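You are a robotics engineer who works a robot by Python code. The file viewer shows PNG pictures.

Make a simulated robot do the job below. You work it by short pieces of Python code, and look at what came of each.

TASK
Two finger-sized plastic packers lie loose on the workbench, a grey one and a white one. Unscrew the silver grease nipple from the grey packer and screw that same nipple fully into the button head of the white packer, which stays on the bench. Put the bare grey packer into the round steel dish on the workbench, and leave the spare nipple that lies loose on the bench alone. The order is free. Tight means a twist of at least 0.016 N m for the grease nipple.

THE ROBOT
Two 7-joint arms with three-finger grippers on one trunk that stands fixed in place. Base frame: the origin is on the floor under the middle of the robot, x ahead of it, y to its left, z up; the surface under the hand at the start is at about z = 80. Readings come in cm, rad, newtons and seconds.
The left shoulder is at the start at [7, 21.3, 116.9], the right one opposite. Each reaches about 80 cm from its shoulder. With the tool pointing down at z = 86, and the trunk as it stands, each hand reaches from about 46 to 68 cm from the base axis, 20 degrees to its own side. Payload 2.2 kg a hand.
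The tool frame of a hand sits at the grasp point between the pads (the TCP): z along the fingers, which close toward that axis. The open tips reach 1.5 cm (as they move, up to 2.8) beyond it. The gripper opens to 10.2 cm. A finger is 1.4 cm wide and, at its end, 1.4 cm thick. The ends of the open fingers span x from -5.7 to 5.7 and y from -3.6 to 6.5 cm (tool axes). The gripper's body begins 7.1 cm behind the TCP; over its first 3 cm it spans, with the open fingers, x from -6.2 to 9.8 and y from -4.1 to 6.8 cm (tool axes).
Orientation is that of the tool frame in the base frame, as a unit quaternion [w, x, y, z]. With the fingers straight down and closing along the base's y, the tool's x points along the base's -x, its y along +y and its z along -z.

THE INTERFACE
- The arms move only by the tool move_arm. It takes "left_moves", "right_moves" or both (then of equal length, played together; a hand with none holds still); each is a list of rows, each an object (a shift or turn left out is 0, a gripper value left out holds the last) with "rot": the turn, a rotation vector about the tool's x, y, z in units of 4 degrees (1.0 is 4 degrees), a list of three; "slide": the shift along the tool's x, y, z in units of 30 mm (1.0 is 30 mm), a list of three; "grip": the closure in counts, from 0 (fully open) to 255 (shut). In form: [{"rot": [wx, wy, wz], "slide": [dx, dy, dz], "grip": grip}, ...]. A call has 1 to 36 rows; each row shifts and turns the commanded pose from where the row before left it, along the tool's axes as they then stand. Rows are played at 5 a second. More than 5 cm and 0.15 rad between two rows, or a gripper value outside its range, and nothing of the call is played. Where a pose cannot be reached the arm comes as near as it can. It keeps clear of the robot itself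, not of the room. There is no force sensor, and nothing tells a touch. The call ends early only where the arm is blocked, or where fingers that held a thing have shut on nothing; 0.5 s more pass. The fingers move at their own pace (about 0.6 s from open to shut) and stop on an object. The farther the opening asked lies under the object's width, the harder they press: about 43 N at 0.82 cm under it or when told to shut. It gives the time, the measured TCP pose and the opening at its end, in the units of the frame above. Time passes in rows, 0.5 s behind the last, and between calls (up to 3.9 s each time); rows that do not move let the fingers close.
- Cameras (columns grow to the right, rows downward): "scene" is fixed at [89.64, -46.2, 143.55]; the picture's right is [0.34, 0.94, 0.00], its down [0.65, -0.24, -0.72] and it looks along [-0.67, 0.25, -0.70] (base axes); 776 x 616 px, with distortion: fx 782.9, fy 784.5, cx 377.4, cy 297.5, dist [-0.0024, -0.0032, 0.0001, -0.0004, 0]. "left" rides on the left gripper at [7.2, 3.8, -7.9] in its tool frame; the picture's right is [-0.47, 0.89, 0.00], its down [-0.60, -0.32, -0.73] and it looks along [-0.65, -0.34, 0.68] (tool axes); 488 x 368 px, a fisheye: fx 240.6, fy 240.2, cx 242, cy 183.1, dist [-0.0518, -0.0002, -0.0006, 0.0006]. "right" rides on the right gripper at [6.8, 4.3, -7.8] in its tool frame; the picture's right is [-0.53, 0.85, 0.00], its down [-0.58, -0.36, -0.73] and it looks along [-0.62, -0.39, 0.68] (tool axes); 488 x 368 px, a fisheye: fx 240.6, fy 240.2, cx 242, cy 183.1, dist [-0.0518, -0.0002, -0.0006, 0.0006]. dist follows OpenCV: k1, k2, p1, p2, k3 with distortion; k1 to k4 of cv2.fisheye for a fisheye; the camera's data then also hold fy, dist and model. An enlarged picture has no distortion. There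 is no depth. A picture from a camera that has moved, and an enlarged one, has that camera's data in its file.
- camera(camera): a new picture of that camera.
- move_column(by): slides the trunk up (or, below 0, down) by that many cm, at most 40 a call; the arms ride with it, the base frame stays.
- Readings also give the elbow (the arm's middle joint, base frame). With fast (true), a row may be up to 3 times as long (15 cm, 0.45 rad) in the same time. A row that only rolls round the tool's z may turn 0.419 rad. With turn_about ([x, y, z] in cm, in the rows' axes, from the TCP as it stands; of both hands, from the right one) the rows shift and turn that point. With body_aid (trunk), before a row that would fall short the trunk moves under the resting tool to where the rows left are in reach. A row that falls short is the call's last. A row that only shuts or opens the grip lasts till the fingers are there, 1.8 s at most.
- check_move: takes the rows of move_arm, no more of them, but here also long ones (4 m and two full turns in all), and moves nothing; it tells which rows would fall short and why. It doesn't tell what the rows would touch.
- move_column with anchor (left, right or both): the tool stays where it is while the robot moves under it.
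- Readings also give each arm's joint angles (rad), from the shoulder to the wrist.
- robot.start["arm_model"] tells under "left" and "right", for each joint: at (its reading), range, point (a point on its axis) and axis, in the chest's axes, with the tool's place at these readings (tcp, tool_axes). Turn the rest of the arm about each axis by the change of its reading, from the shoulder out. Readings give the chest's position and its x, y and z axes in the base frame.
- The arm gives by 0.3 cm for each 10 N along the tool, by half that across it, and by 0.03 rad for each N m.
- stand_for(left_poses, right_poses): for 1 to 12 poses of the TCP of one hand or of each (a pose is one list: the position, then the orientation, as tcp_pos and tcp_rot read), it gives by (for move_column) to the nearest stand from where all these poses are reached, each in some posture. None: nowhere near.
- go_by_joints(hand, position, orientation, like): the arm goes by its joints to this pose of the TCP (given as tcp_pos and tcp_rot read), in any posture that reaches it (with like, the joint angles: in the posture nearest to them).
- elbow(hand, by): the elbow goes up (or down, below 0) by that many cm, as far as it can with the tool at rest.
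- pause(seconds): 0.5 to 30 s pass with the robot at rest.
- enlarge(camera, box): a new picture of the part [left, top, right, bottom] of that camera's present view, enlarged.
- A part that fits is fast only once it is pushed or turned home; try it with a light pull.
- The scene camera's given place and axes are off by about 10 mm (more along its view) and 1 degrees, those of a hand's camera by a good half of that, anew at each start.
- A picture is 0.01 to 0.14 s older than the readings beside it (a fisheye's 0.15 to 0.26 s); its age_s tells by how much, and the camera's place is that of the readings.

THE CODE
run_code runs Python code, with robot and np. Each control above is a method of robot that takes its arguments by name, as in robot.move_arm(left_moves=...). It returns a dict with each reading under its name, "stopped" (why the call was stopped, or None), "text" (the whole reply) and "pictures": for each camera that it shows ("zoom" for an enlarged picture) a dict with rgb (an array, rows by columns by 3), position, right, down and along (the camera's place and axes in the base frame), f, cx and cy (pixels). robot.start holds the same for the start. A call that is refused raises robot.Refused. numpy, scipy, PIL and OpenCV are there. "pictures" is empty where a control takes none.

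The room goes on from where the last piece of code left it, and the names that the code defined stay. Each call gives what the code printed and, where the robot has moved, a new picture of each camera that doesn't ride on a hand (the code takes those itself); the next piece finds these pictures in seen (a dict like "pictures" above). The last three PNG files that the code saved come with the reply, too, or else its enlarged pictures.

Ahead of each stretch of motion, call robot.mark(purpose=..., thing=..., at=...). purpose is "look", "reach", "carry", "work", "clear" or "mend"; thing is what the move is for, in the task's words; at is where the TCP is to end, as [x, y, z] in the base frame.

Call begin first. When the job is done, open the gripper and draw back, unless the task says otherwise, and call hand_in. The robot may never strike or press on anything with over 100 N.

Request:
begin()

```text
The code runs in /workdir/runs/start0.
t: 0.0
left_tcp_pos: [40.67, -7.64, 100.18]
left_tcp_rot: [0.0, 0.0, 1.0, 0.0]
left_finger_gap: 9.99
left_joint angles: [1.55, 0.04, -1.398, 1.597, -1.588, 1.744, -1.588]
left_elbow: [37.32, 19.56, 116.55]
right_tcp_pos: [27.41, -36.14, 100.98]
right_tcp_rot: [0.001, 0.001, 1.0, 0.0]
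right_finger_gap: 9.95
right_joint angles: [0.372, 2.164, -0.456, 2.428, 1.939, -1.155, 0.536]
right_elbow: [3.55, -47.0, 132.82]
trunk travel left (down, up): [-70.7, 23.3]
chest position: [0.01, 0.01, 117.02]
chest axes: [[1.0, -0.0002, 0.0], [0.0002, 1.0, 0.0], [0.0, 0.0, 1.0]]
at 0 s; pictures: scene
```

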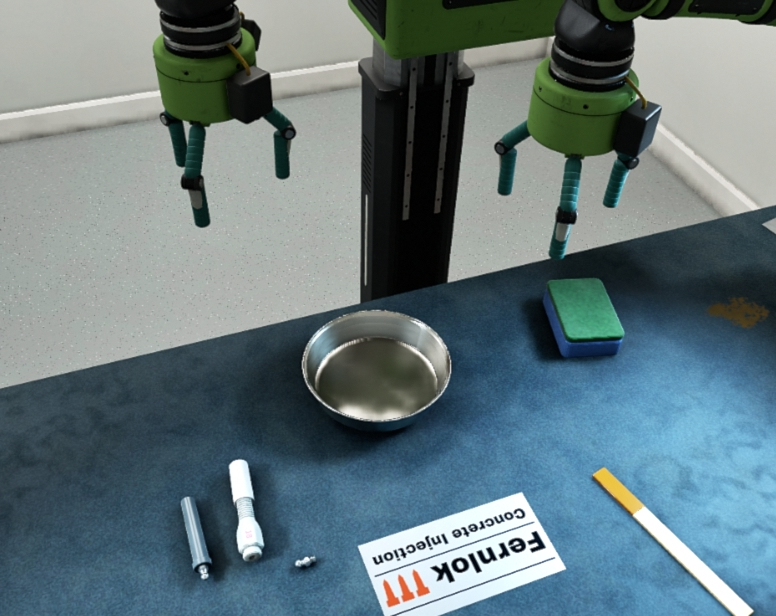

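```python
import json
print({k:(v if k!='pictures' else None) for k,v in robot.start.items()})
z=robot.enlarge(camera='scene',box=[160,445,340,595])
print(z['text'])
print({k:(v if k!='rgb' else v.shape) for k,v in z['pictures']['zoom'].items()})
```

```text
{'stopped': None, 'text': 't: 0.0\nleft_tcp_pos: [40.67, -7.64, 100.18]\nleft_tcp_rot: [0.0, 0.0, 1.0, 0.0]\nleft_finger_gap: 9.99\nleft_joint angles: [1.55, 0.04, -1.398, 1.597, -1.588, 1.744, -1.588]\nleft_elbow: [37.32, 19.56, 116.55]\nright_tcp_pos: [27.41, -36.14, 100.98]\nright_tcp_rot: [0.001, 0.001, 1.0, 0.0]\nright_finger_gap: 9.95\nright_joint angles: [0.372, 2.164, -0.456, 2.428, 1.939, -1.155, 0.536]\nright_elbow: [3.55, -47.0, 132.82]\ntrunk travel left (down, up): [-70.7, 23.3]\nchest position: [0.01, 0.01, 117.02]\nchest axes: [[1.0, -0.0002, 0.0], [0.0002, 1.0, 0.0], [0.0, 0.0, 1.0]]', 't': 0.0, 'left_tcp_pos': [40.67, -7.64, 100.18], 'left_tcp_rot': [0.0, 0.0, 1.0, 0.0], 'left_finger_gap': 9.99, 'left_joint angles': [1.55, 0.04, -1.398, 1.597, -1.588, 1.744, -1.588], 'left_elbow': [37.32, 19.56, 116.55], 'right_tcp_pos': [27.41, -36.14, 100.98], 'right_tcp_rot': [0.001, 0.001, 1.0, 0.0], 'right_finger_gap': 9.95, 'right_joint angles': [0.372, 2.164, -0.456, 2.428, 1.939, -1.155, 0.536], 'right_elbow': [3.55, -47.0, 132.82], 'trunk travel left (down, up)': [-70.7, 23.3], 'chest position': [0.01, 0.01, 117.02], 'chest axes': [[1.0, -0.0002, 0.0], [0.0002, 1.0, 0.0], [0.0, 0.0, 1.0]], 'pictures': None, 'arm_model': {'left': {'at': [1.54933, 0.04084, -1.39801, 1.59663, -1.58825, 1.74323, -1.58912], 'range': [[-1.15192, 2.96706], [-0.40143, 2.56563], [-2.56563, 2.56563], [0.03491, 2.51327], [-2.86234, 2.86234], [-2.00713, 2.00713], [-3.00197, 3.00197]], 'point': [[7.0, 14.62, 0.0], [7.0, 21.33, 0.0], [16.04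, 21.7, -0.19], [37.25, 19.73, -0.16], [40.29, 11.0, 1.32], [40.63, -7.65, 4.57], [40.63, -7.65, -0.93]], 'axis': [[0.0, -1.0, 0.0], [0.0215, 0.0, 0.9998], [-0.9989, -0.0408, 0.0215], [-0.0142, -0.1717, -0.985], [-0.018, 0.985, -0.1715], [0.9998, 0.0183, 0.0001], [-0.0001, -0.0001, 1.0]], 'slides': [False, False, False, False, False, False, False], 'tcp': [40.63, -7.65, -16.78], 'tool_axes': [[-1.0, 0.0, -0.0001], [0.0, 1.0, 0.0001], [0.0001, 0.0001, -1.0]]}, 'right': {'at': [0.37123, 2.16508, -0.45605, 2.4281, 1.93958, -1.15471, 0.53634], 'range': [[-1.15192, 2.96706], [-0.40143, 2.56563], [-2.56563, 2.56563], [0.03491, 2.51327], [-2.86234, 2.86234], [-2.00713, 2.00713], [-3.00197, 3.00197]], 'point': [[7.0, -14.62, 0.0], [7.0, -21.33, 0.0], [5.16, -28.83, 4.72], [3.66, -47.03, 15.69], [12.4, -44.98, 13.04], [27.31, -36.17, 5.4], [27.32, -36.17, -0.1]], 'axis': [[0.0, -1.0, 0.0], [-0.9319, 0.0, -0.3627], [-0.2031, -0.8286, 0.5217], [0.1406, 0.5026, 0.853], [0.7877, 0.4652, -0.4039], [0.5088, -0.8609, 0.0008], [0.0007, -0.0005, -1.0]], 'slides': [False, False, False, False, False, False, False], 'tcp': [27.33, -36.18, -15.95], 'tool_axes': [[-1.0, 0.0025, -0.0007], [0.0025, 1.0, -0.0005], [0.0007, -0.0005, -1.0]]}}}
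4.11 times; it has an f, cx and cy of its own
{'position': array([ 89.64, -46.2 , 143.55]), 'right': array([0.345 , 0.9386, 0.    ]), 'down': array([ 0.6529, -0.24  , -0.7184]), 'along': array([-0.6743,  0.2479, -0.6956]), 'f': 3219.0, 'cx': 911.7, 'cy': -605.4, 'age_s': 0.064, 'rgb': (616, 776, 3)}
at 0 s; pictures: 002_zoom.png
```

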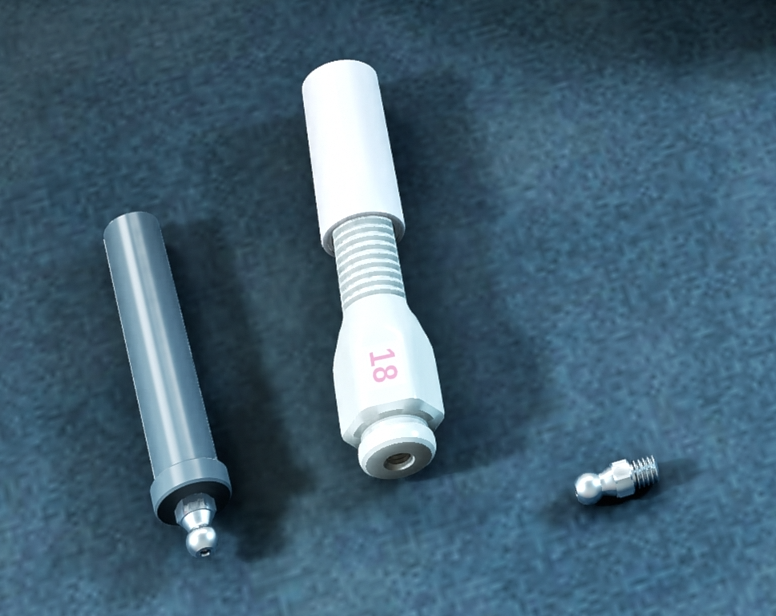

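```python
from PIL import Image
import cv2
from scipy.spatial.transform import Rotation as R
def save(p,name,scale=1):
    im=Image.fromarray(p['rgb'] if isinstance(p,dict) else p)
    if scale!=1: im=im.resize((int(im.width*scale),int(im.height*scale)),Image.LANCZOS)
    im.save(name)
def ray(p,u,v):
    if p.get('model')=='fisheye' or (p.get('dist') is not None and len(p['dist'])==4):
        K=np.array([[p['f'],0,p['cx']],[0,p.get('fy',p['f']),p['cy']],[0,0,1]])
        x,y=cv2.fisheye.undistortPoints(np.array([[[u,v]]],float),K,np.array(p['dist'],float))[0,0]
    elif p.get('dist') is not None:
        K=np.array([[p['f'],0,p['cx']],[0,p.get('fy',p['f']),p['cy']],[0,0,1]])
        x,y=cv2.undistortPoints(np.array([[[u,v]]],float),K,np.array(p['dist'],float))[0,0]
    else:
        x,y=(u-p['cx'])/p['f'],(v-p['cy'])/p['f']
    d=x*np.array(p['right'])+y*np.array(p['down'])+np.array(p['along'])
    return np.array(p['position'],float),d/np.linalg.norm(d)
def onz(p,u,v,zz):
    o,d=ray(p,u,v); return o+d*(zz-o[2])/d[2]
Z0=z['pictures']['zoom']
for n,(u,v,h) in dict(gtail=(130,228,80.7),gcollar=(191,497,80.8),gnip=(203,545,80.8),wtail=(340,80,80.9),whole=(398,461,81),spare=(620,480,80.4)).items():
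    print(n,onz(Z0,u,v,h).round(2))
S0=robot.start['pictures']['scene']
print({k:(v if k!='rgb' else v.shape) for k,v in S0.items()})
print('dish',onz(S0,377,378,80.2),onz(S0,377,365,84))
cl=robot.camera(camera='left');cr=robot.camera(camera='right')
save(cl['pictures']['left'],'l.png',2);save(cr['pictures']['right'],'r.png',2)
print({k:(v if k!='rgb' else v.shape) for k,v in cl['pictures']['left'].items()})
```

```text
gtail [ 47.65 -49.21  80.7 ]
gcollar [ 54.46 -49.16  80.8 ]
gnip [ 55.58 -49.13  80.8 ]
wtail [ 45.6  -43.98  80.9 ]
whole [ 55.27 -44.95  81.  ]
spare [ 56.95 -40.68  80.4 ]
{'position': array([ 89.64, -46.2 , 143.55]), 'right': array([0.345 , 0.9386, 0.    ]), 'down': array([ 0.6529, -0.24  , -0.7184]), 'along': array([-0.6743,  0.2479, -0.6956]), 'f': 782.9, 'cx': 377.4, 'cy': 297.5, 'fy': 784.5, 'dist': array([-0.0024, -0.0032,  0.0001, -0.0004,  0.    ]), 'model': 'radial', 'age_s': 0.064, 'rgb': (616, 776, 3)}
dish [ 39.61665934 -27.85357457  80.2       ] [ 41.0274997  -28.37040614  84.        ]
{'position': array([ 33.44,  -3.88, 107.94]), 'right': array([4.641e-01, 8.858e-01, 4.000e-04]), 'down': array([ 0.6046, -0.3171,  0.7307]), 'along': array([ 0.6473, -0.3389, -0.6827]), 'f': 240.6, 'cx': 242.0, 'cy': 183.1, 'fy': 240.2, 'dist': array([-0.0518, -0.0002, -0.0006,  0.0006]), 'model': 'fisheye', 'age_s': 0.201, 'rgb': (368, 488, 3)}
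at 0 s; pictures: l.png, r.png
```

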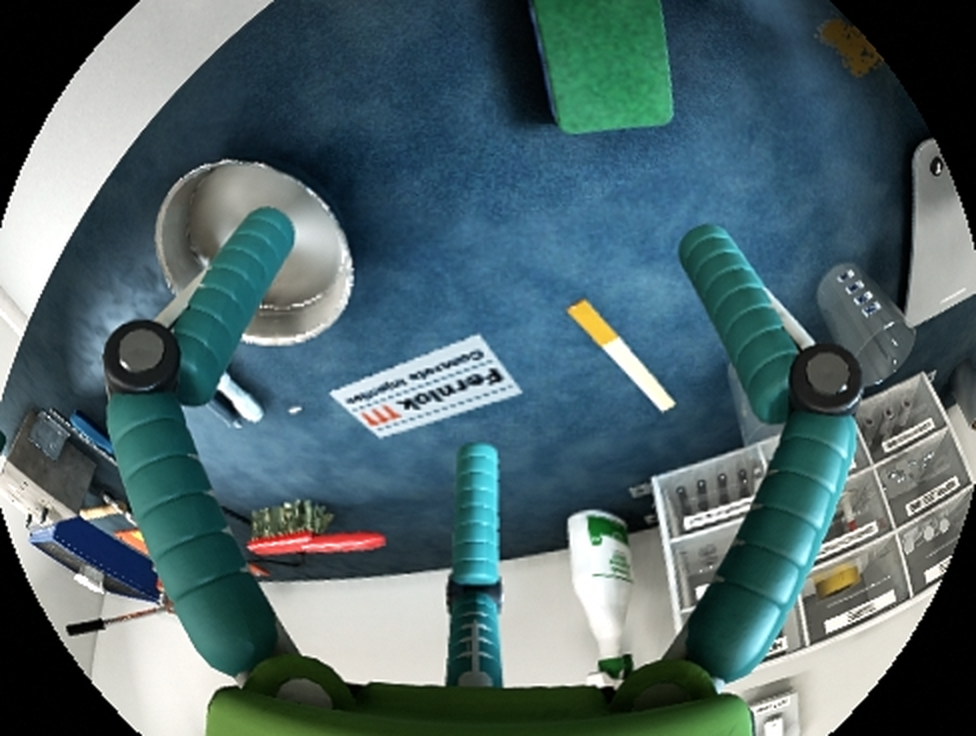

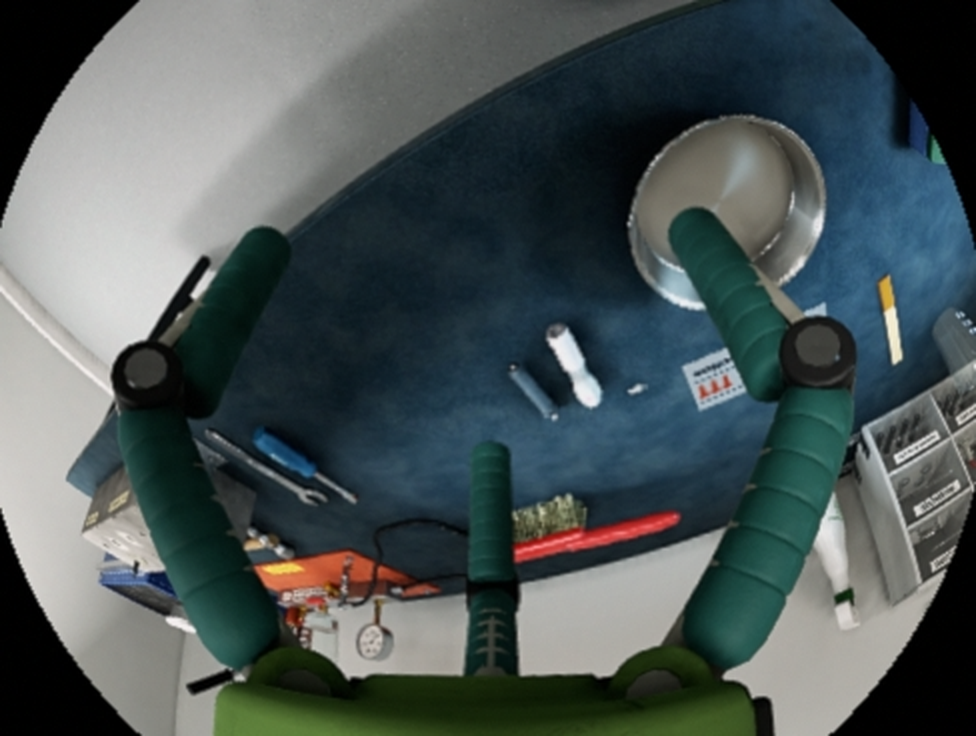

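```python
def zoom(cam,box):
    return robot.enlarge(camera=cam,box=[int(round(b)) for b in box])['pictures']['zoom']
zA=zoom('scene',[150,100,310,235]);zB=zoom('scene',[485,125,655,270]);zC=zoom('right',[205,205,285,305])
save(zA,'a.png');save(zB,'b.png');save(zC,'c.png')
print({k:(v if k!='rgb' else v.shape) for k,v in zC.items()})
print({k:(v if k!='rgb' else v.shape) for k,v in cr['pictures']['right'].items()})
```

```text
{'position': array([ 20.45, -31.79, 108.97]), 'right': array([0.536 , 0.8442, 0.    ]), 'down': array([ 0.5748, -0.3649,  0.7324]), 'along': array([ 0.6184, -0.3925, -0.6808]), 'f': 1011.4, 'cx': 228.9, 'cy': -92.9, 'age_s': 0.176, 'rgb': (488, 488, 3)}
{'position': array([ 20.45, -31.79, 108.97]), 'right': array([0.536 , 0.8442, 0.    ]), 'down': array([ 0.5748, -0.3649,  0.7324]), 'along': array([ 0.6184, -0.3925, -0.6808]), 'f': 240.6, 'cx': 242.0, 'cy': 183.1, 'fy': 240.2, 'dist': array([-0.0518, -0.0002, -0.0006,  0.0006]), 'model': 'fisheye', 'age_s': 0.176, 'rgb': (368, 488, 3)}
at 0 s; pictures: a.png, b.png, c.png
```

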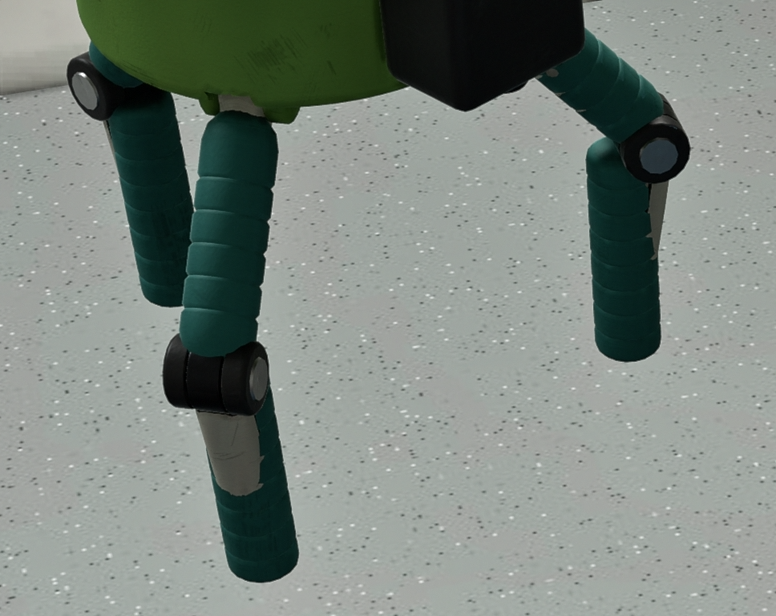

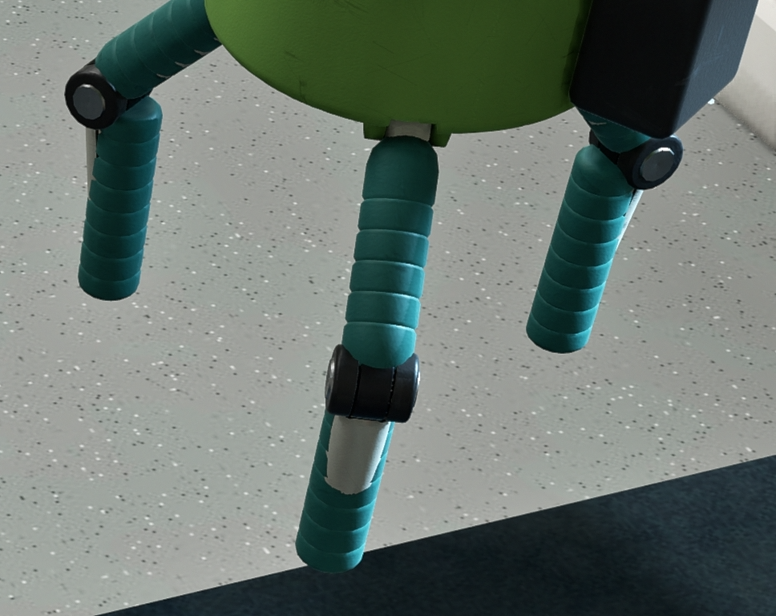

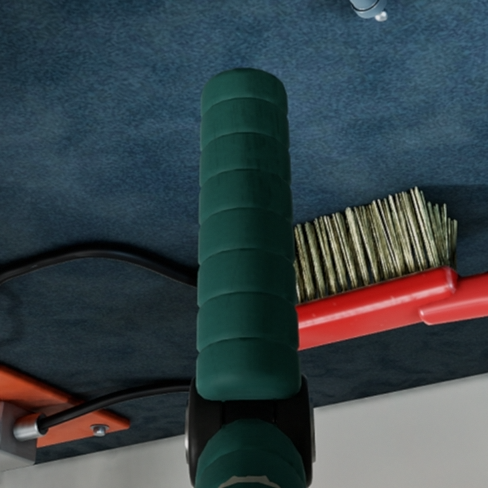

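```python
zLs=zoom('scene',[345,460,575,616]);zLl=zoom('left',[160,150,270,235]);zLr=zoom('right',[330,140,425,215])
save(zLs,'a.png',1.5);save(zLl,'b.png',2);save(zLr,'c.png',2)
for p in (zLs,zLl,zLr): print({k:(v if k!='rgb' else v.shape) for k,v in p.items()})
```

```text
{'position': array([ 89.64, -46.2 , 143.55]), 'right': array([0.345 , 0.9386, 0.    ]), 'down': array([ 0.6529, -0.24  , -0.7184]), 'along': array([-0.6743,  0.2479, -0.6956]), 'f': 2638.2, 'cx': 109.2, 'cy': -465.6, 'age_s': 0.064, 'rgb': (616, 776, 3)}
{'position': array([ 33.44,  -3.88, 107.94]), 'right': array([4.641e-01, 8.858e-01, 4.000e-04]), 'down': array([ 0.6046, -0.3171,  0.7307]), 'along': array([ 0.6473, -0.3389, -0.6827]), 'f': 1008.9, 'cx': 367.4, 'cy': 200.8, 'age_s': 0.201, 'rgb': (488, 488, 3)}
{'position': array([ 20.45, -31.79, 108.97]), 'right': array([0.536 , 0.8442, 0.    ]), 'down': array([ 0.5748, -0.3649,  0.7324]), 'along': array([ 0.6184, -0.3925, -0.6808]), 'f': 769.6, 'cx': -297.4, 'cy': 268.7, 'age_s': 0.176, 'rgb': (488, 488, 3)}
at 0 s; pictures: a.png, b.png, c.png
```

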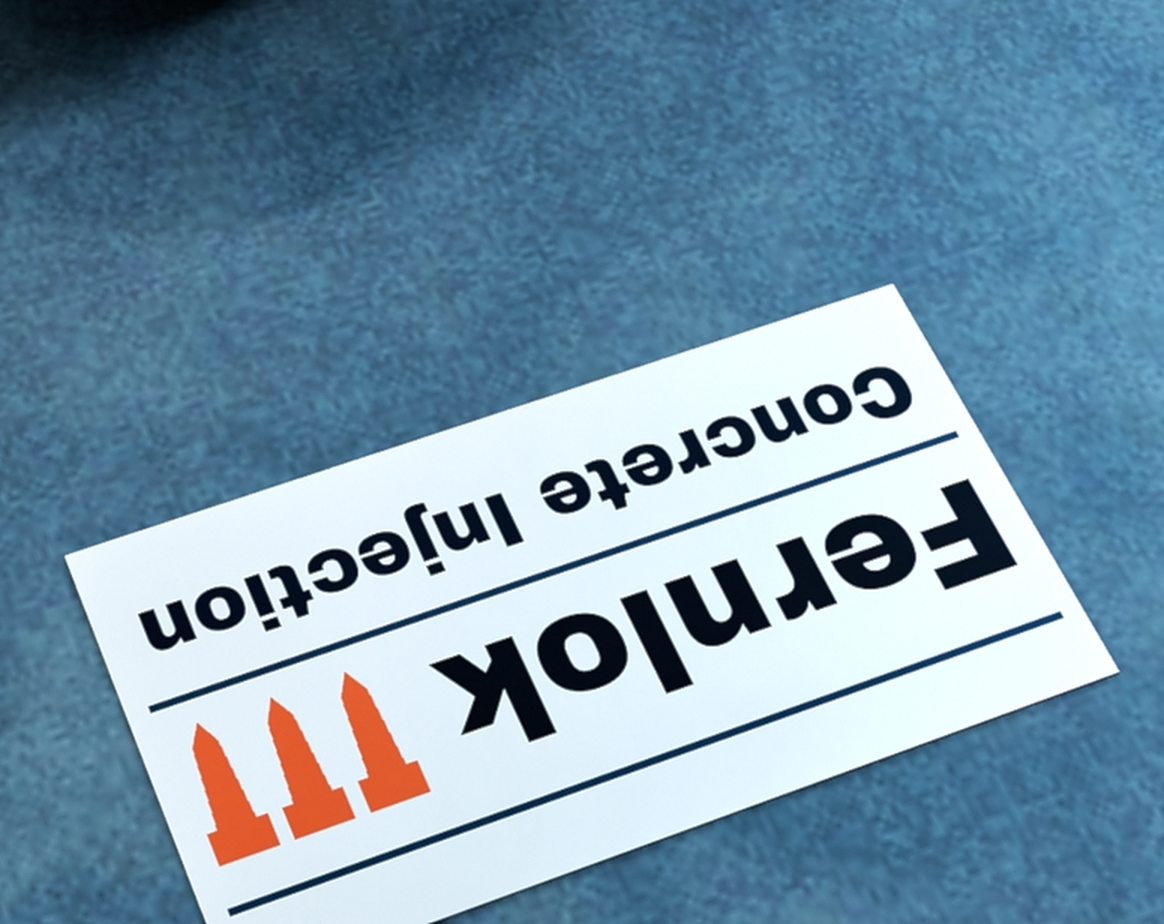

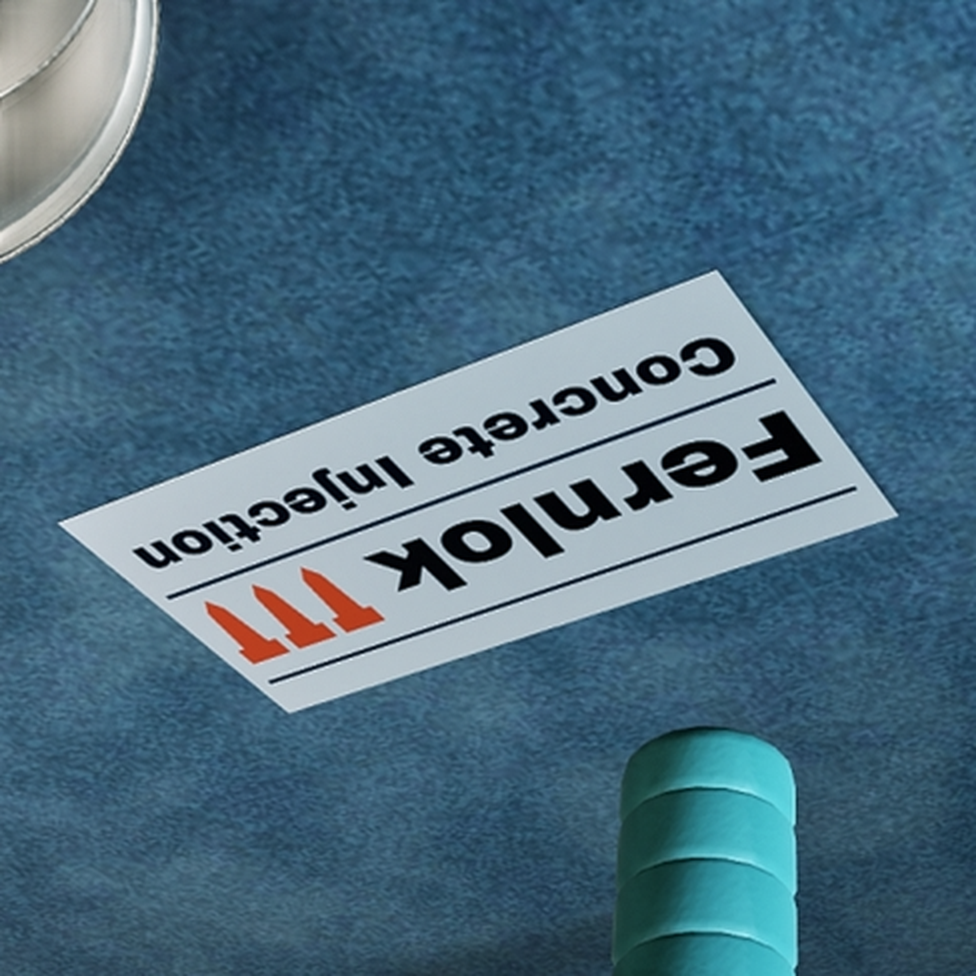

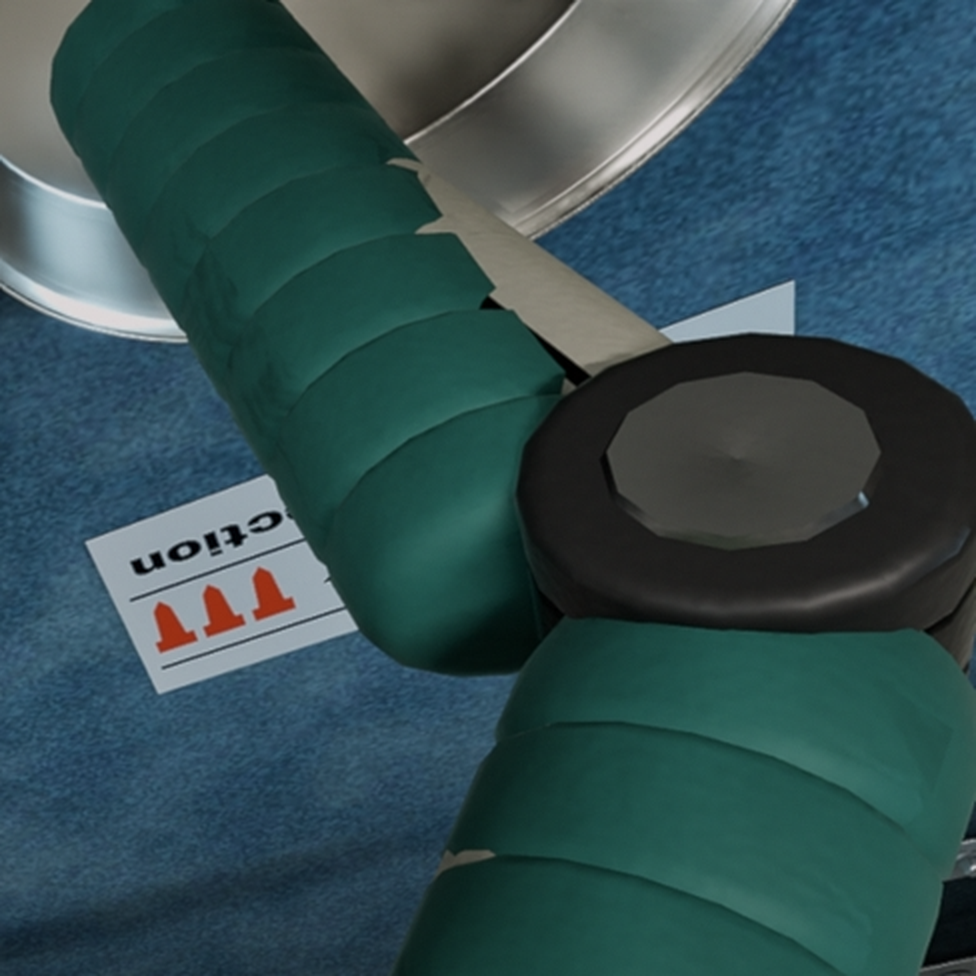

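```python
zPr=zoom('right',[245,150,330,220]);zG=zoom('scene',[135,485,264,588]);zW=zoom('scene',[190,455,325,575])
save(zPr,'a.png',2);save(zG,'b.png',1.5);save(zW,'c.png',1.5)
for p in (zPr,zG,zW): print({k:(v if k!='rgb' else v.shape) for k,v in p.items()})
```

```text
{'position': array([ 20.45, -31.79, 108.97]), 'right': array([0.536 , 0.8442, 0.    ]), 'down': array([ 0.5748, -0.3649,  0.7324]), 'along': array([ 0.6184, -0.3925, -0.6808]), 'f': 1294.4, 'cx': -16.6, 'cy': 232.6, 'age_s': 0.176, 'rgb': (488, 488, 3)}
{'position': array([ 89.64, -46.2 , 143.55]), 'right': array([0.345 , 0.9386, 0.    ]), 'down': array([ 0.6529, -0.24  , -0.7184]), 'along': array([-0.6743,  0.2479, -0.6956]), 'f': 4686.1, 'cx': 1452.7, 'cy': -1120.4, 'age_s': 0.064, 'rgb': (616, 776, 3)}
{'position': array([ 89.64, -46.2 , 143.55]), 'right': array([0.345 , 0.9386, 0.    ]), 'down': array([ 0.6529, -0.24  , -0.7184]), 'along': array([-0.6743,  0.2479, -0.6956]), 'f': 4022.7, 'cx': 1004.0, 'cy': -807.7, 'age_s': 0.064, 'rgb': (616, 776, 3)}
at 0 s; pictures: a.png, b.png, c.png
```

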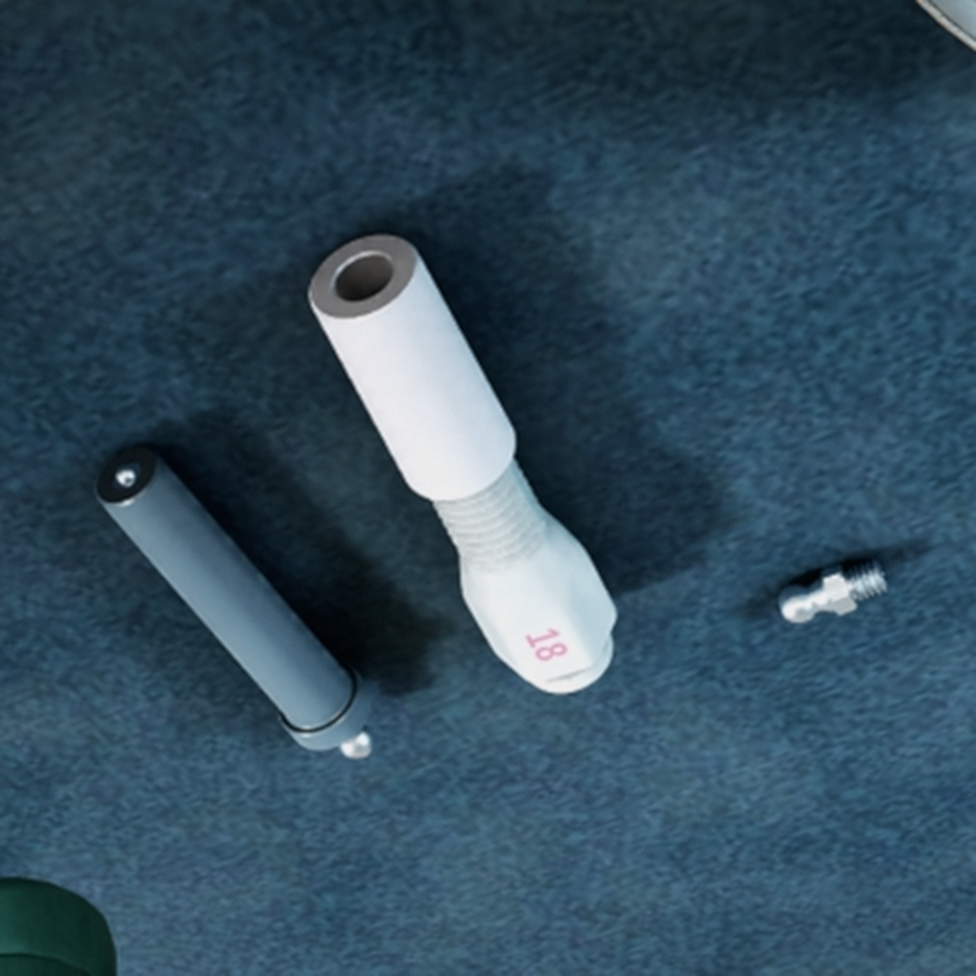

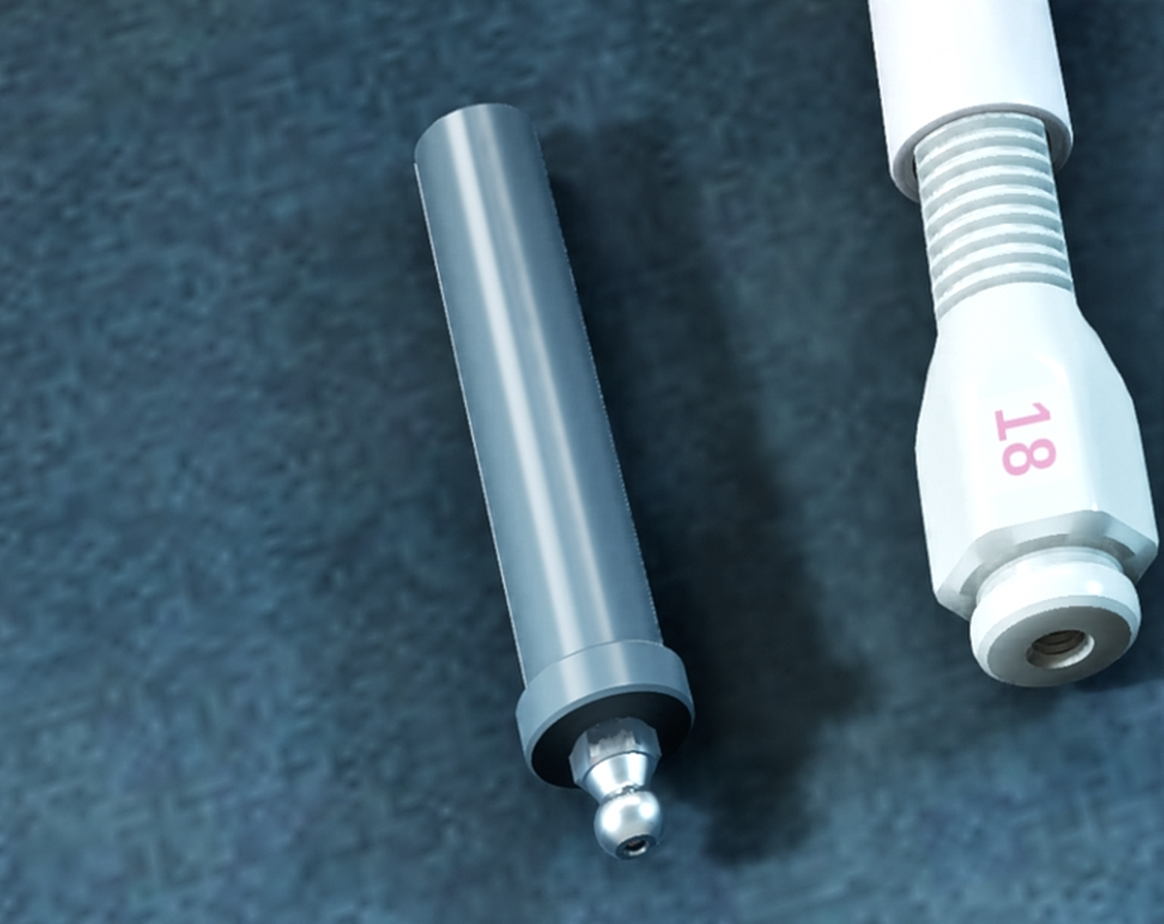

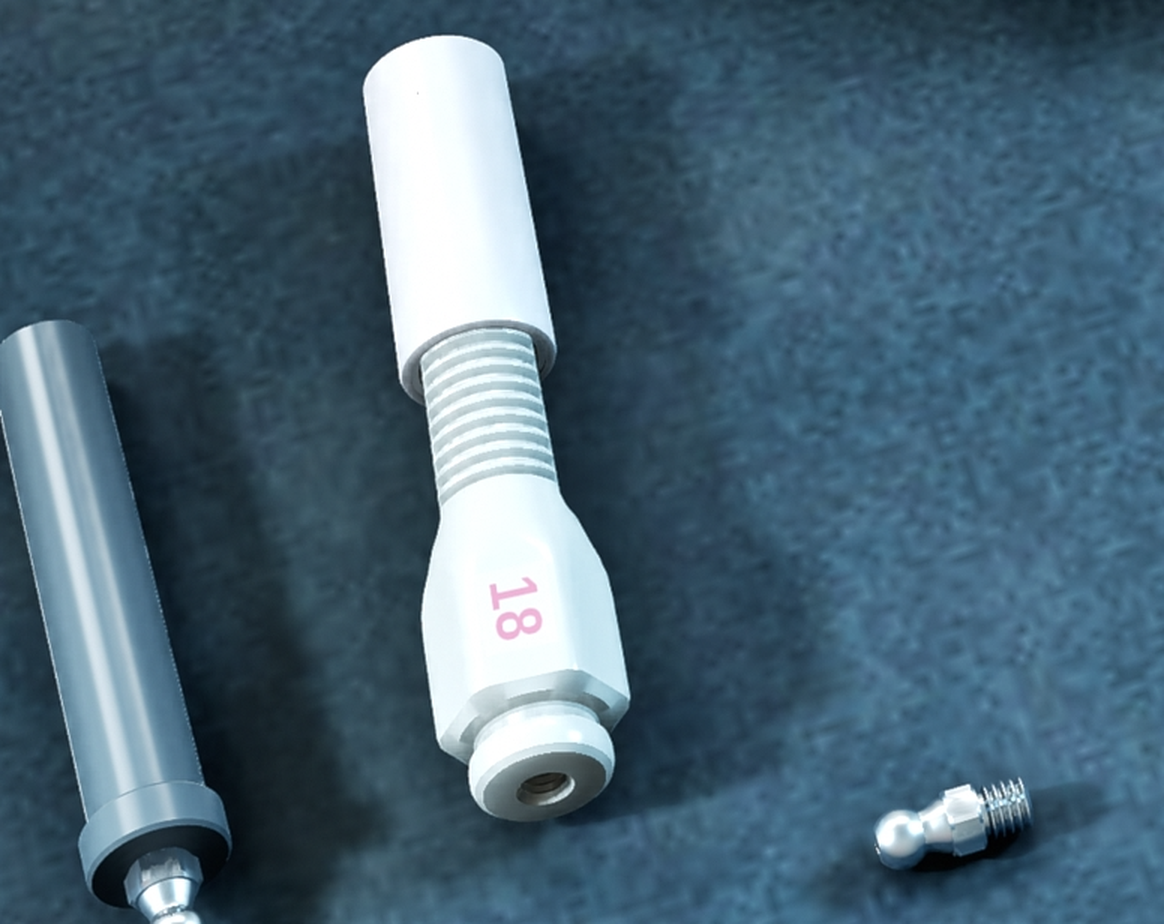

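```python
zk={}
zk['l0']=zoom('left',[45,150,100,200]);zk['l1']=zoom('left',[388,160,440,210]);zk['r0']=zoom('right',[48,160,100,210]);zk['r1']=zoom('right',[384,148,436,198])
def mosaic(ps,name,cols=2,scale=1):
    ims=[p['rgb'] if isinstance(p,dict) else p for p in ps]
    h=max(i.shape[0] for i in ims);w=max(i.shape[1] for i in ims)
    rows=(len(ims)+cols-1)//cols
    M=np.zeros((rows*h,cols*w,3),np.uint8)
    for k,i in enumerate(ims): M[(k//cols)*h:(k//cols)*h+i.shape[0],(k%cols)*w:(k%cols)*w+i.shape[1]]=i
    save(M,name,scale)
mosaic([zk[k] for k in ('l0','l1','r0','r1')],'a.png')
zk['l2']=zoom('left',[195,215,285,315]);zk['r2']=zoom('right',[200,215,290,315])
mosaic([zk['l2'],zk['r2']],'b.png',scale=1.5)
zSs=zoom('scene',[570,455,776,616]);zSl=zoom('left',[275,140,350,215])
mosaic([zSs,zSl],'c.png')
```

```text
at 0 s; pictures: a.png, b.png, c.png
```

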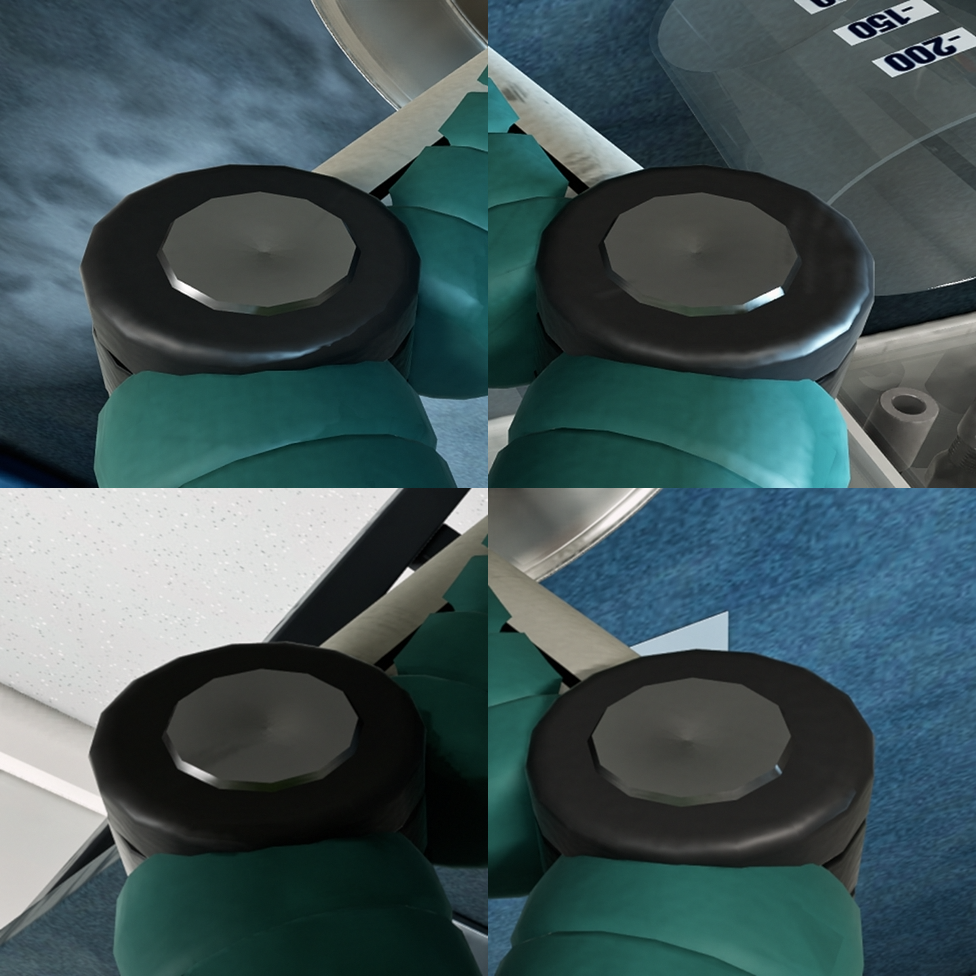

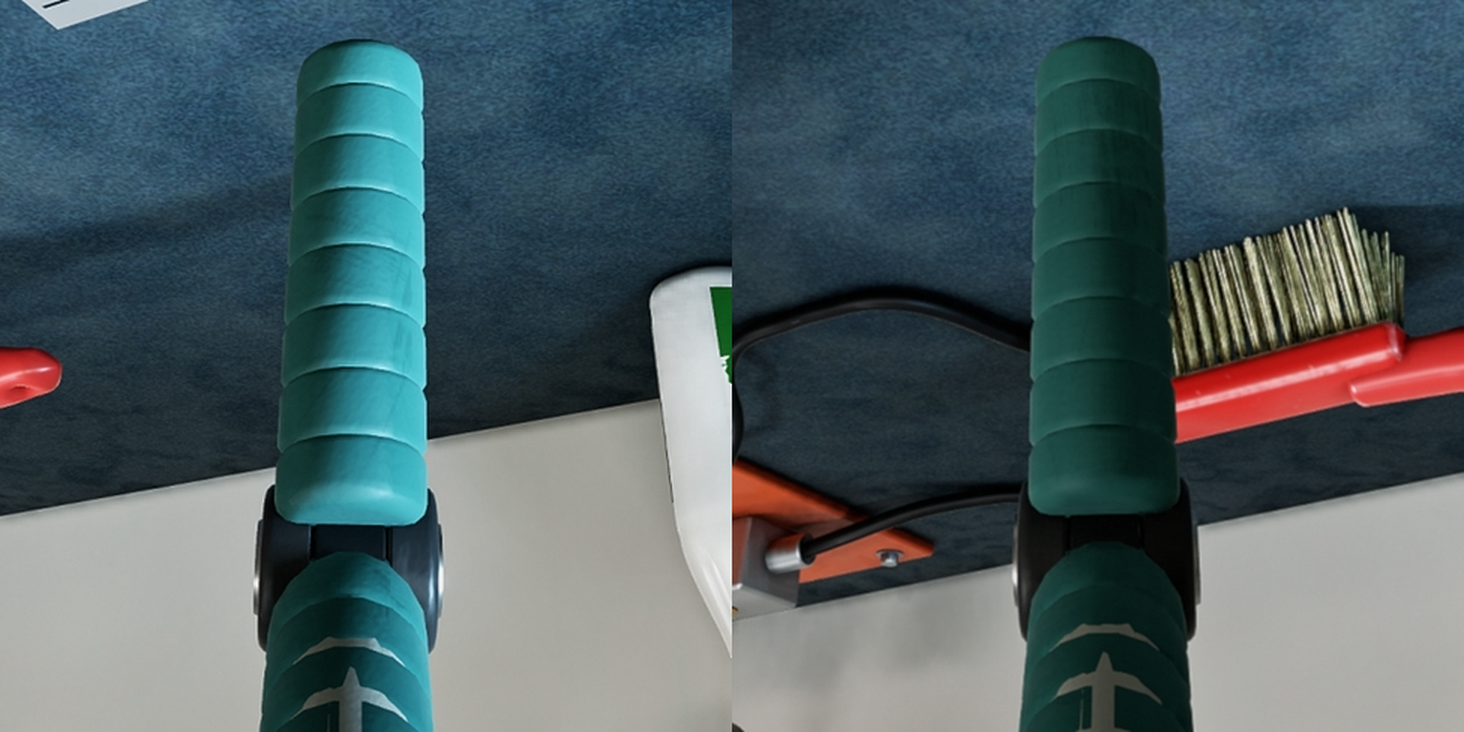

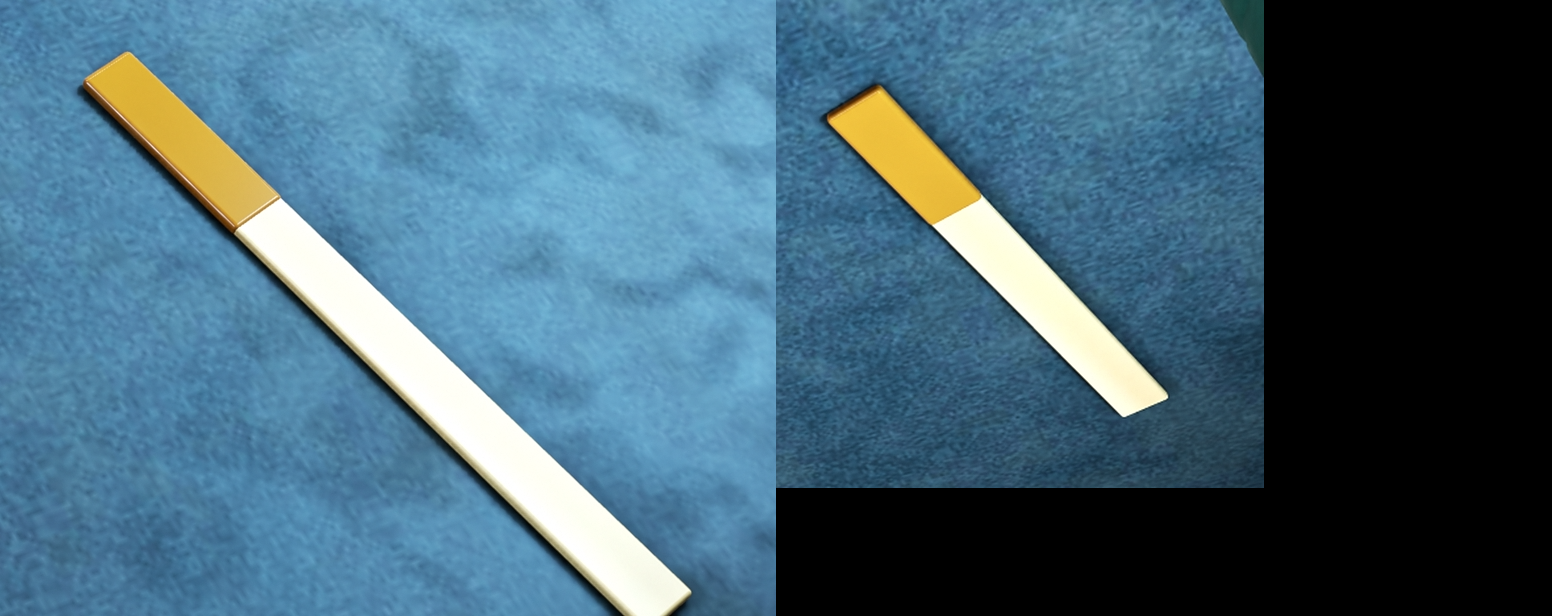

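```python
from scipy.optimize import least_squares
np.set_printoptions(precision=3,suppress=True,linewidth=160)
def q2R(q): return R.from_quat([q[1],q[2],q[3],q[0]]).as_matrix()
def R2q(M):
    q=R.from_matrix(M).as_quat(); return [float(q[3]),float(q[0]),float(q[1]),float(q[2])]
def rv(v): return R.from_rotvec(v).as_matrix()
def pose(st,h): return np.array(st[h+'_tcp_pos'],float),q2R(st[h+'_tcp_rot'])
def camR(p): return np.stack([p['right'],p['down'],p['along']],1)
st0=robot.start
for h,p in (('left',cl['pictures']['left']),('right',cr['pictures']['right'])):
    t,M=pose(st0,h); print(h,M.T@(p['position']-t),'\n',(M.T@camR(p)).round(4))
for p in (Z0,zA,zB,zLs,zG,zW,zSs): p['cam']='scene'
for p in (zLl,zSl,zk['l0'],zk['l1'],zk['l2']): p['cam']='left'
for p in (zC,zLr,zPr,zk['r0'],zk['r1'],zk['r2']): p['cam']='right'
PAR={};PRI={};OBS=[]
def addpar(n,x0,sig=None):
    PAR[n]=np.atleast_1d(np.array(x0,float)); 
    if sig is not None: PRI[n]=(PAR[n].copy(),np.ones(len(PAR[n]))*np.array(sig,float))
addpar('scene',np.zeros(6),[.7,.7,1.4,.012,.012,.012])
addpar('left',np.zeros(6),[.4,.4,.7,.007,.007,.007]);addpar('right',np.zeros(6),[.4,.4,.7,.007,.007,.007])
def campose(p,P=None):
    P=P or PAR; c=P[p['cam']]; M=camR(p)
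    return p['position']+M@c[:3], M@cv2.Rodrigues(c[3:].copy())[0]
def proj(p,X,P=None):
    o,M=campose(p,P); x=(np.asarray(X)-o)@M
    return np.stack([p['f']*x[...,0]/x[...,2]+p['cx'],p['f']*x[...,1]/x[...,2]+p['cy']],-1)
def cray(p,u,v,s=1):
    u=(u+.5)/s-.5;v=(v+.5)/s-.5
    o,M=campose(p); d=M@np.array([(u-p['cx'])/p['f'],(v-p['cy'])/p['f'],1]); return o,d/np.linalg.norm(d)
def conz(p,u,v,zz,s=1):
    o,d=cray(p,u,v,s); return o+d*(zz-o[2])/d[2]
def tri(rays):
    A=sum(np.eye(3)-np.outer(d,d) for o,d in rays);b=sum((np.eye(3)-np.outer(d,d))@o for o,d in rays)
    X=np.linalg.solve(A,b); return X,np.array([np.linalg.norm(np.cross(X-o,d)) for o,d in rays])
def obs(name,p,uv,fX,s=1,sig=0.03):
    uv=(np.array(uv,float)+.5)/s-.5
    def f(P):
        X=fX(P); o,M=campose(p,P); zc=((X-o)@M)[2]
        return (proj(p,X,P)-uv)*zc/p['f']/sig
    OBS.append((name,f,sig))
def solve(verbose=True,free=None):
    names=[n for n in PAR if free is None or n in free]; idx=np.cumsum([0]+[len(PAR[n]) for n in names])
    def un(x):
        P=dict(PAR); P.update({n:x[idx[i]:idx[i+1]] for i,n in enumerate(names)}); return P
    def res(x):
        P=un(x); return np.concatenate([f(P) for _,f,_ in OBS]+[(P[n]-PRI[n][0])/PRI[n][1] for n in names if n in PRI])
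    r=least_squares(res,np.concatenate([PAR[n] for n in names]),x_scale='jac',loss='soft_l1',f_scale=2)
    PAR.update(un(r.x)); sd=np.sqrt(np.diag(np.linalg.pinv(r.jac.T@r.jac)))
    if verbose:
        for i,n in enumerate(names): print(n,PAR[n].round(4),'+-',sd[idx[i]:idx[i+1]])
        print('big res:',[(n,(f(PAR)*s).round(3)) for n,f,s in OBS if np.abs(f(PAR)).max()>1.5 and len(f(PAR))<5])
addpar('zb',80,1.0)
def lab(n): return lambda P: np.array([P[n][0],P[n][1],P['zb'][0]])
def pt(n): return lambda P: P[n]
LS={'A':(65,555),'B':(892,284),'C':(1119,671),'t1':(198,723),'t3':(348,672)}
LL={'A':(58,523),'B':(716,269),'C':(898,516),'D':(290,713),'t1':(205,602),'t3':(303,567)}
LR={'A':(85,541),'B':(795,281),'D':(159,694),'t1':(160,601),'t3':(262,566)}
for n,uv in LL.items(): addpar('L'+n,conz(zLl,*uv,80,2)[:2])
for p,D,s in ((zLs,LS,1.5),(zLl,LL,2),(zLr,LR,2)):
    for n,uv in D.items(): obs('lab'+n+p['cam'],p,uv,lab('L'+n),s)
for n,a,b in (('s1',(129,52),(881-776,87)),('s2',(691,593),(1168-776,397)),('s3',(236,228),(933-776,225))):
    addpar(n,conz(zSs,*a,80.4)); obs(n,zSs,a,pt(n),1,.05); obs(n,zSl,b,pt(n),1,.05)
addpar('spball',[57,-41,80.3]);obs('spb',zW,(899,839),pt('spball'),1.5);obs('spb',zPr,(797,606),pt('spball'),2)
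addpar('gball',[55.5,-49,80.8]);obs('gb',zG,(629,824),pt('gball'),1.5);obs('gb',zPr,(356,742),pt('gball'),2)
addpar('kn',[6.7,.95,-3.3],[1,.2,1])
def cap(st,h,ang,side,n='kn'):
    t,M=pose(st,h);a=np.radians(ang);er=np.array([np.cos(a),np.sin(a),0]);et=np.array([-np.sin(a),np.cos(a),0])
    return lambda P: t+M@(P[n][0]*er+side*P['kn'][1]*et+np.array([0,0,P[n][-1]]))
obs('k',zk['l0'],(262,252),cap(st0,'left',-30,1));obs('k',zk['l1'],(697-488,254),cap(st0,'left',90,-1))
obs('k',zk['r0'],(266,730-488),cap(st0,'right',-30,1));obs('k',zk['r1'],(690-488,739-488),cap(st0,'right',90,-1))
obs('k2',zk['l2'],(254,570),cap(st0,'left',210,1),1.5,.05);obs('k2',zk['l2'],(443,574),cap(st0,'left',210,-1),1.5,.05)
obs('k2',zk['r2'],(1015-732,564),cap(st0,'right',210,1),1.5,.05);obs('k2',zk['r2'],(1199-732,561),cap(st0,'right',210,-1),1.5,.05)
obs('ks1',zA,(86,91),cap(st0,'right',-30,-1),1,.05);obs('ks2',zA,(659,157),cap(st0,'right',90,1),1,.05);obs('ks3',zA,(259,378),cap(st0,'right',210,-1),1,.05)
obs('ks4',zB,(89,101),cap(st0,'left',-30,-1),1,.05);obs('ks5',zB,(659,163),cap(st0,'left',90,1),1,.05);obs('ks6',zB,(329,380),cap(st0,'left',210,1),1,.05)
solve()
```

```text
left [ 7.23  3.76 -7.76] 
 [[-0.464 -0.605 -0.647]
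 [ 0.886 -0.317 -0.339]
 [-0.    -0.731  0.683]]
right [ 6.953  4.336 -8.004] 
 [[-0.534 -0.577 -0.618]
 [ 0.845 -0.364 -0.391]
 [ 0.001 -0.731  0.682]]
scene [ 1.73  -0.265  0.803  0.015  0.013 -0.016] +- [0.246 0.32  0.226 0.004 0.003 0.001]
left [ 0.115 -0.049  0.033 -0.003 -0.007 -0.005] +- [0.029 0.217 0.206 0.002 0.002 0.002]
right [ 0.098 -0.098  0.051  0.004 -0.003  0.005] +- [0.029 0.217 0.206 0.002 0.002 0.002]
zb [80.253] +- [0.306]
LA [ 56.371 -32.631] +- [0.068 0.052]
LB [ 56.286 -16.455] +- [0.064 0.05 ]
LC [ 64.416 -16.389] +- [0.071 0.059]
LD [ 64.528 -32.574] +- [0.089 0.065]
Lt1 [ 60.039 -31.532] +- [0.07  0.055]
Lt3 [ 60.03  -28.799] +- [0.069 0.054]
s1 [56.586 -7.694 80.4  ] +- [0.076 0.059 0.31 ]
s2 [73.046 -3.641 80.416] +- [0.093 0.082 0.313]
s3 [61.9   -8.016 80.487] +- [0.08  0.065 0.31 ]
spball [ 56.465 -38.011  80.584] +- [0.071 0.054 0.306]
gball [ 55.227 -45.764  81.074] +- [0.075 0.06  0.306]
kn [ 6.5    0.847 -3.742] +- [0.027 0.019 0.295]
big res: []
at 0 s; pictures: none, as the robot has not moved
```

```python
def circ(c,ax,r,n=48):
    ax=np.array(ax,float)/np.linalg.norm(ax);u=np.cross(ax,[0.3,0.5,0.81]);u/=np.linalg.norm(u);v=np.cross(ax,u)
    t=np.linspace(0,2*np.pi,n+1);return np.array(c)+r*(np.outer(np.cos(t),u)+np.outer(np.sin(t),v))
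def overlay(p,curves,s=2,col=(255,0,0),crop=None,gain=1):
    im=cv2.resize(p['rgb'],None,fx=s,fy=s,interpolation=cv2.INTER_CUBIC).copy()
    if gain!=1: im=(255*(im/255.)**(1/gain)).astype(np.uint8)
    for c in curves:
        cc=col
        if isinstance(c,tuple): c,cc=c
        uv=(proj(p,c)+.5)*s-.5
        cv2.polylines(im,[np.round(np.clip(uv,-1e5,1e5)*16).astype(np.int32)],False,cc,1,cv2.LINE_AA,4)
    if crop: im=im[int(crop[1]*s):int(crop[3]*s),int(crop[0]*s):int(crop[2]*s)]
    return im
def fingers(t,M,gap,zt,rr=0.7,dz=(0,-0.25)):
    out=[]
    for a in np.radians([-30,90,210]):
        for d in dz:
            out.append(circ(t+M@np.array([(gap/2+.7)*np.cos(a),(gap/2+.7)*np.sin(a),zt+d]),M[:,2],rr if d else rr-.25))
    return out
fl=fingers(*pose(st0,'left'),10.0,1.5);fr=fingers(*pose(st0,'right'),10.0,1.5)
save(overlay(zA,fr),'a.png');save(overlay(zB,fl),'b.png');mosaic([overlay(zk['l2'],fl),overlay(zLr,fr)],'c.png')
```

```text
at 0 s; pictures: a.png, b.png, c.png
```

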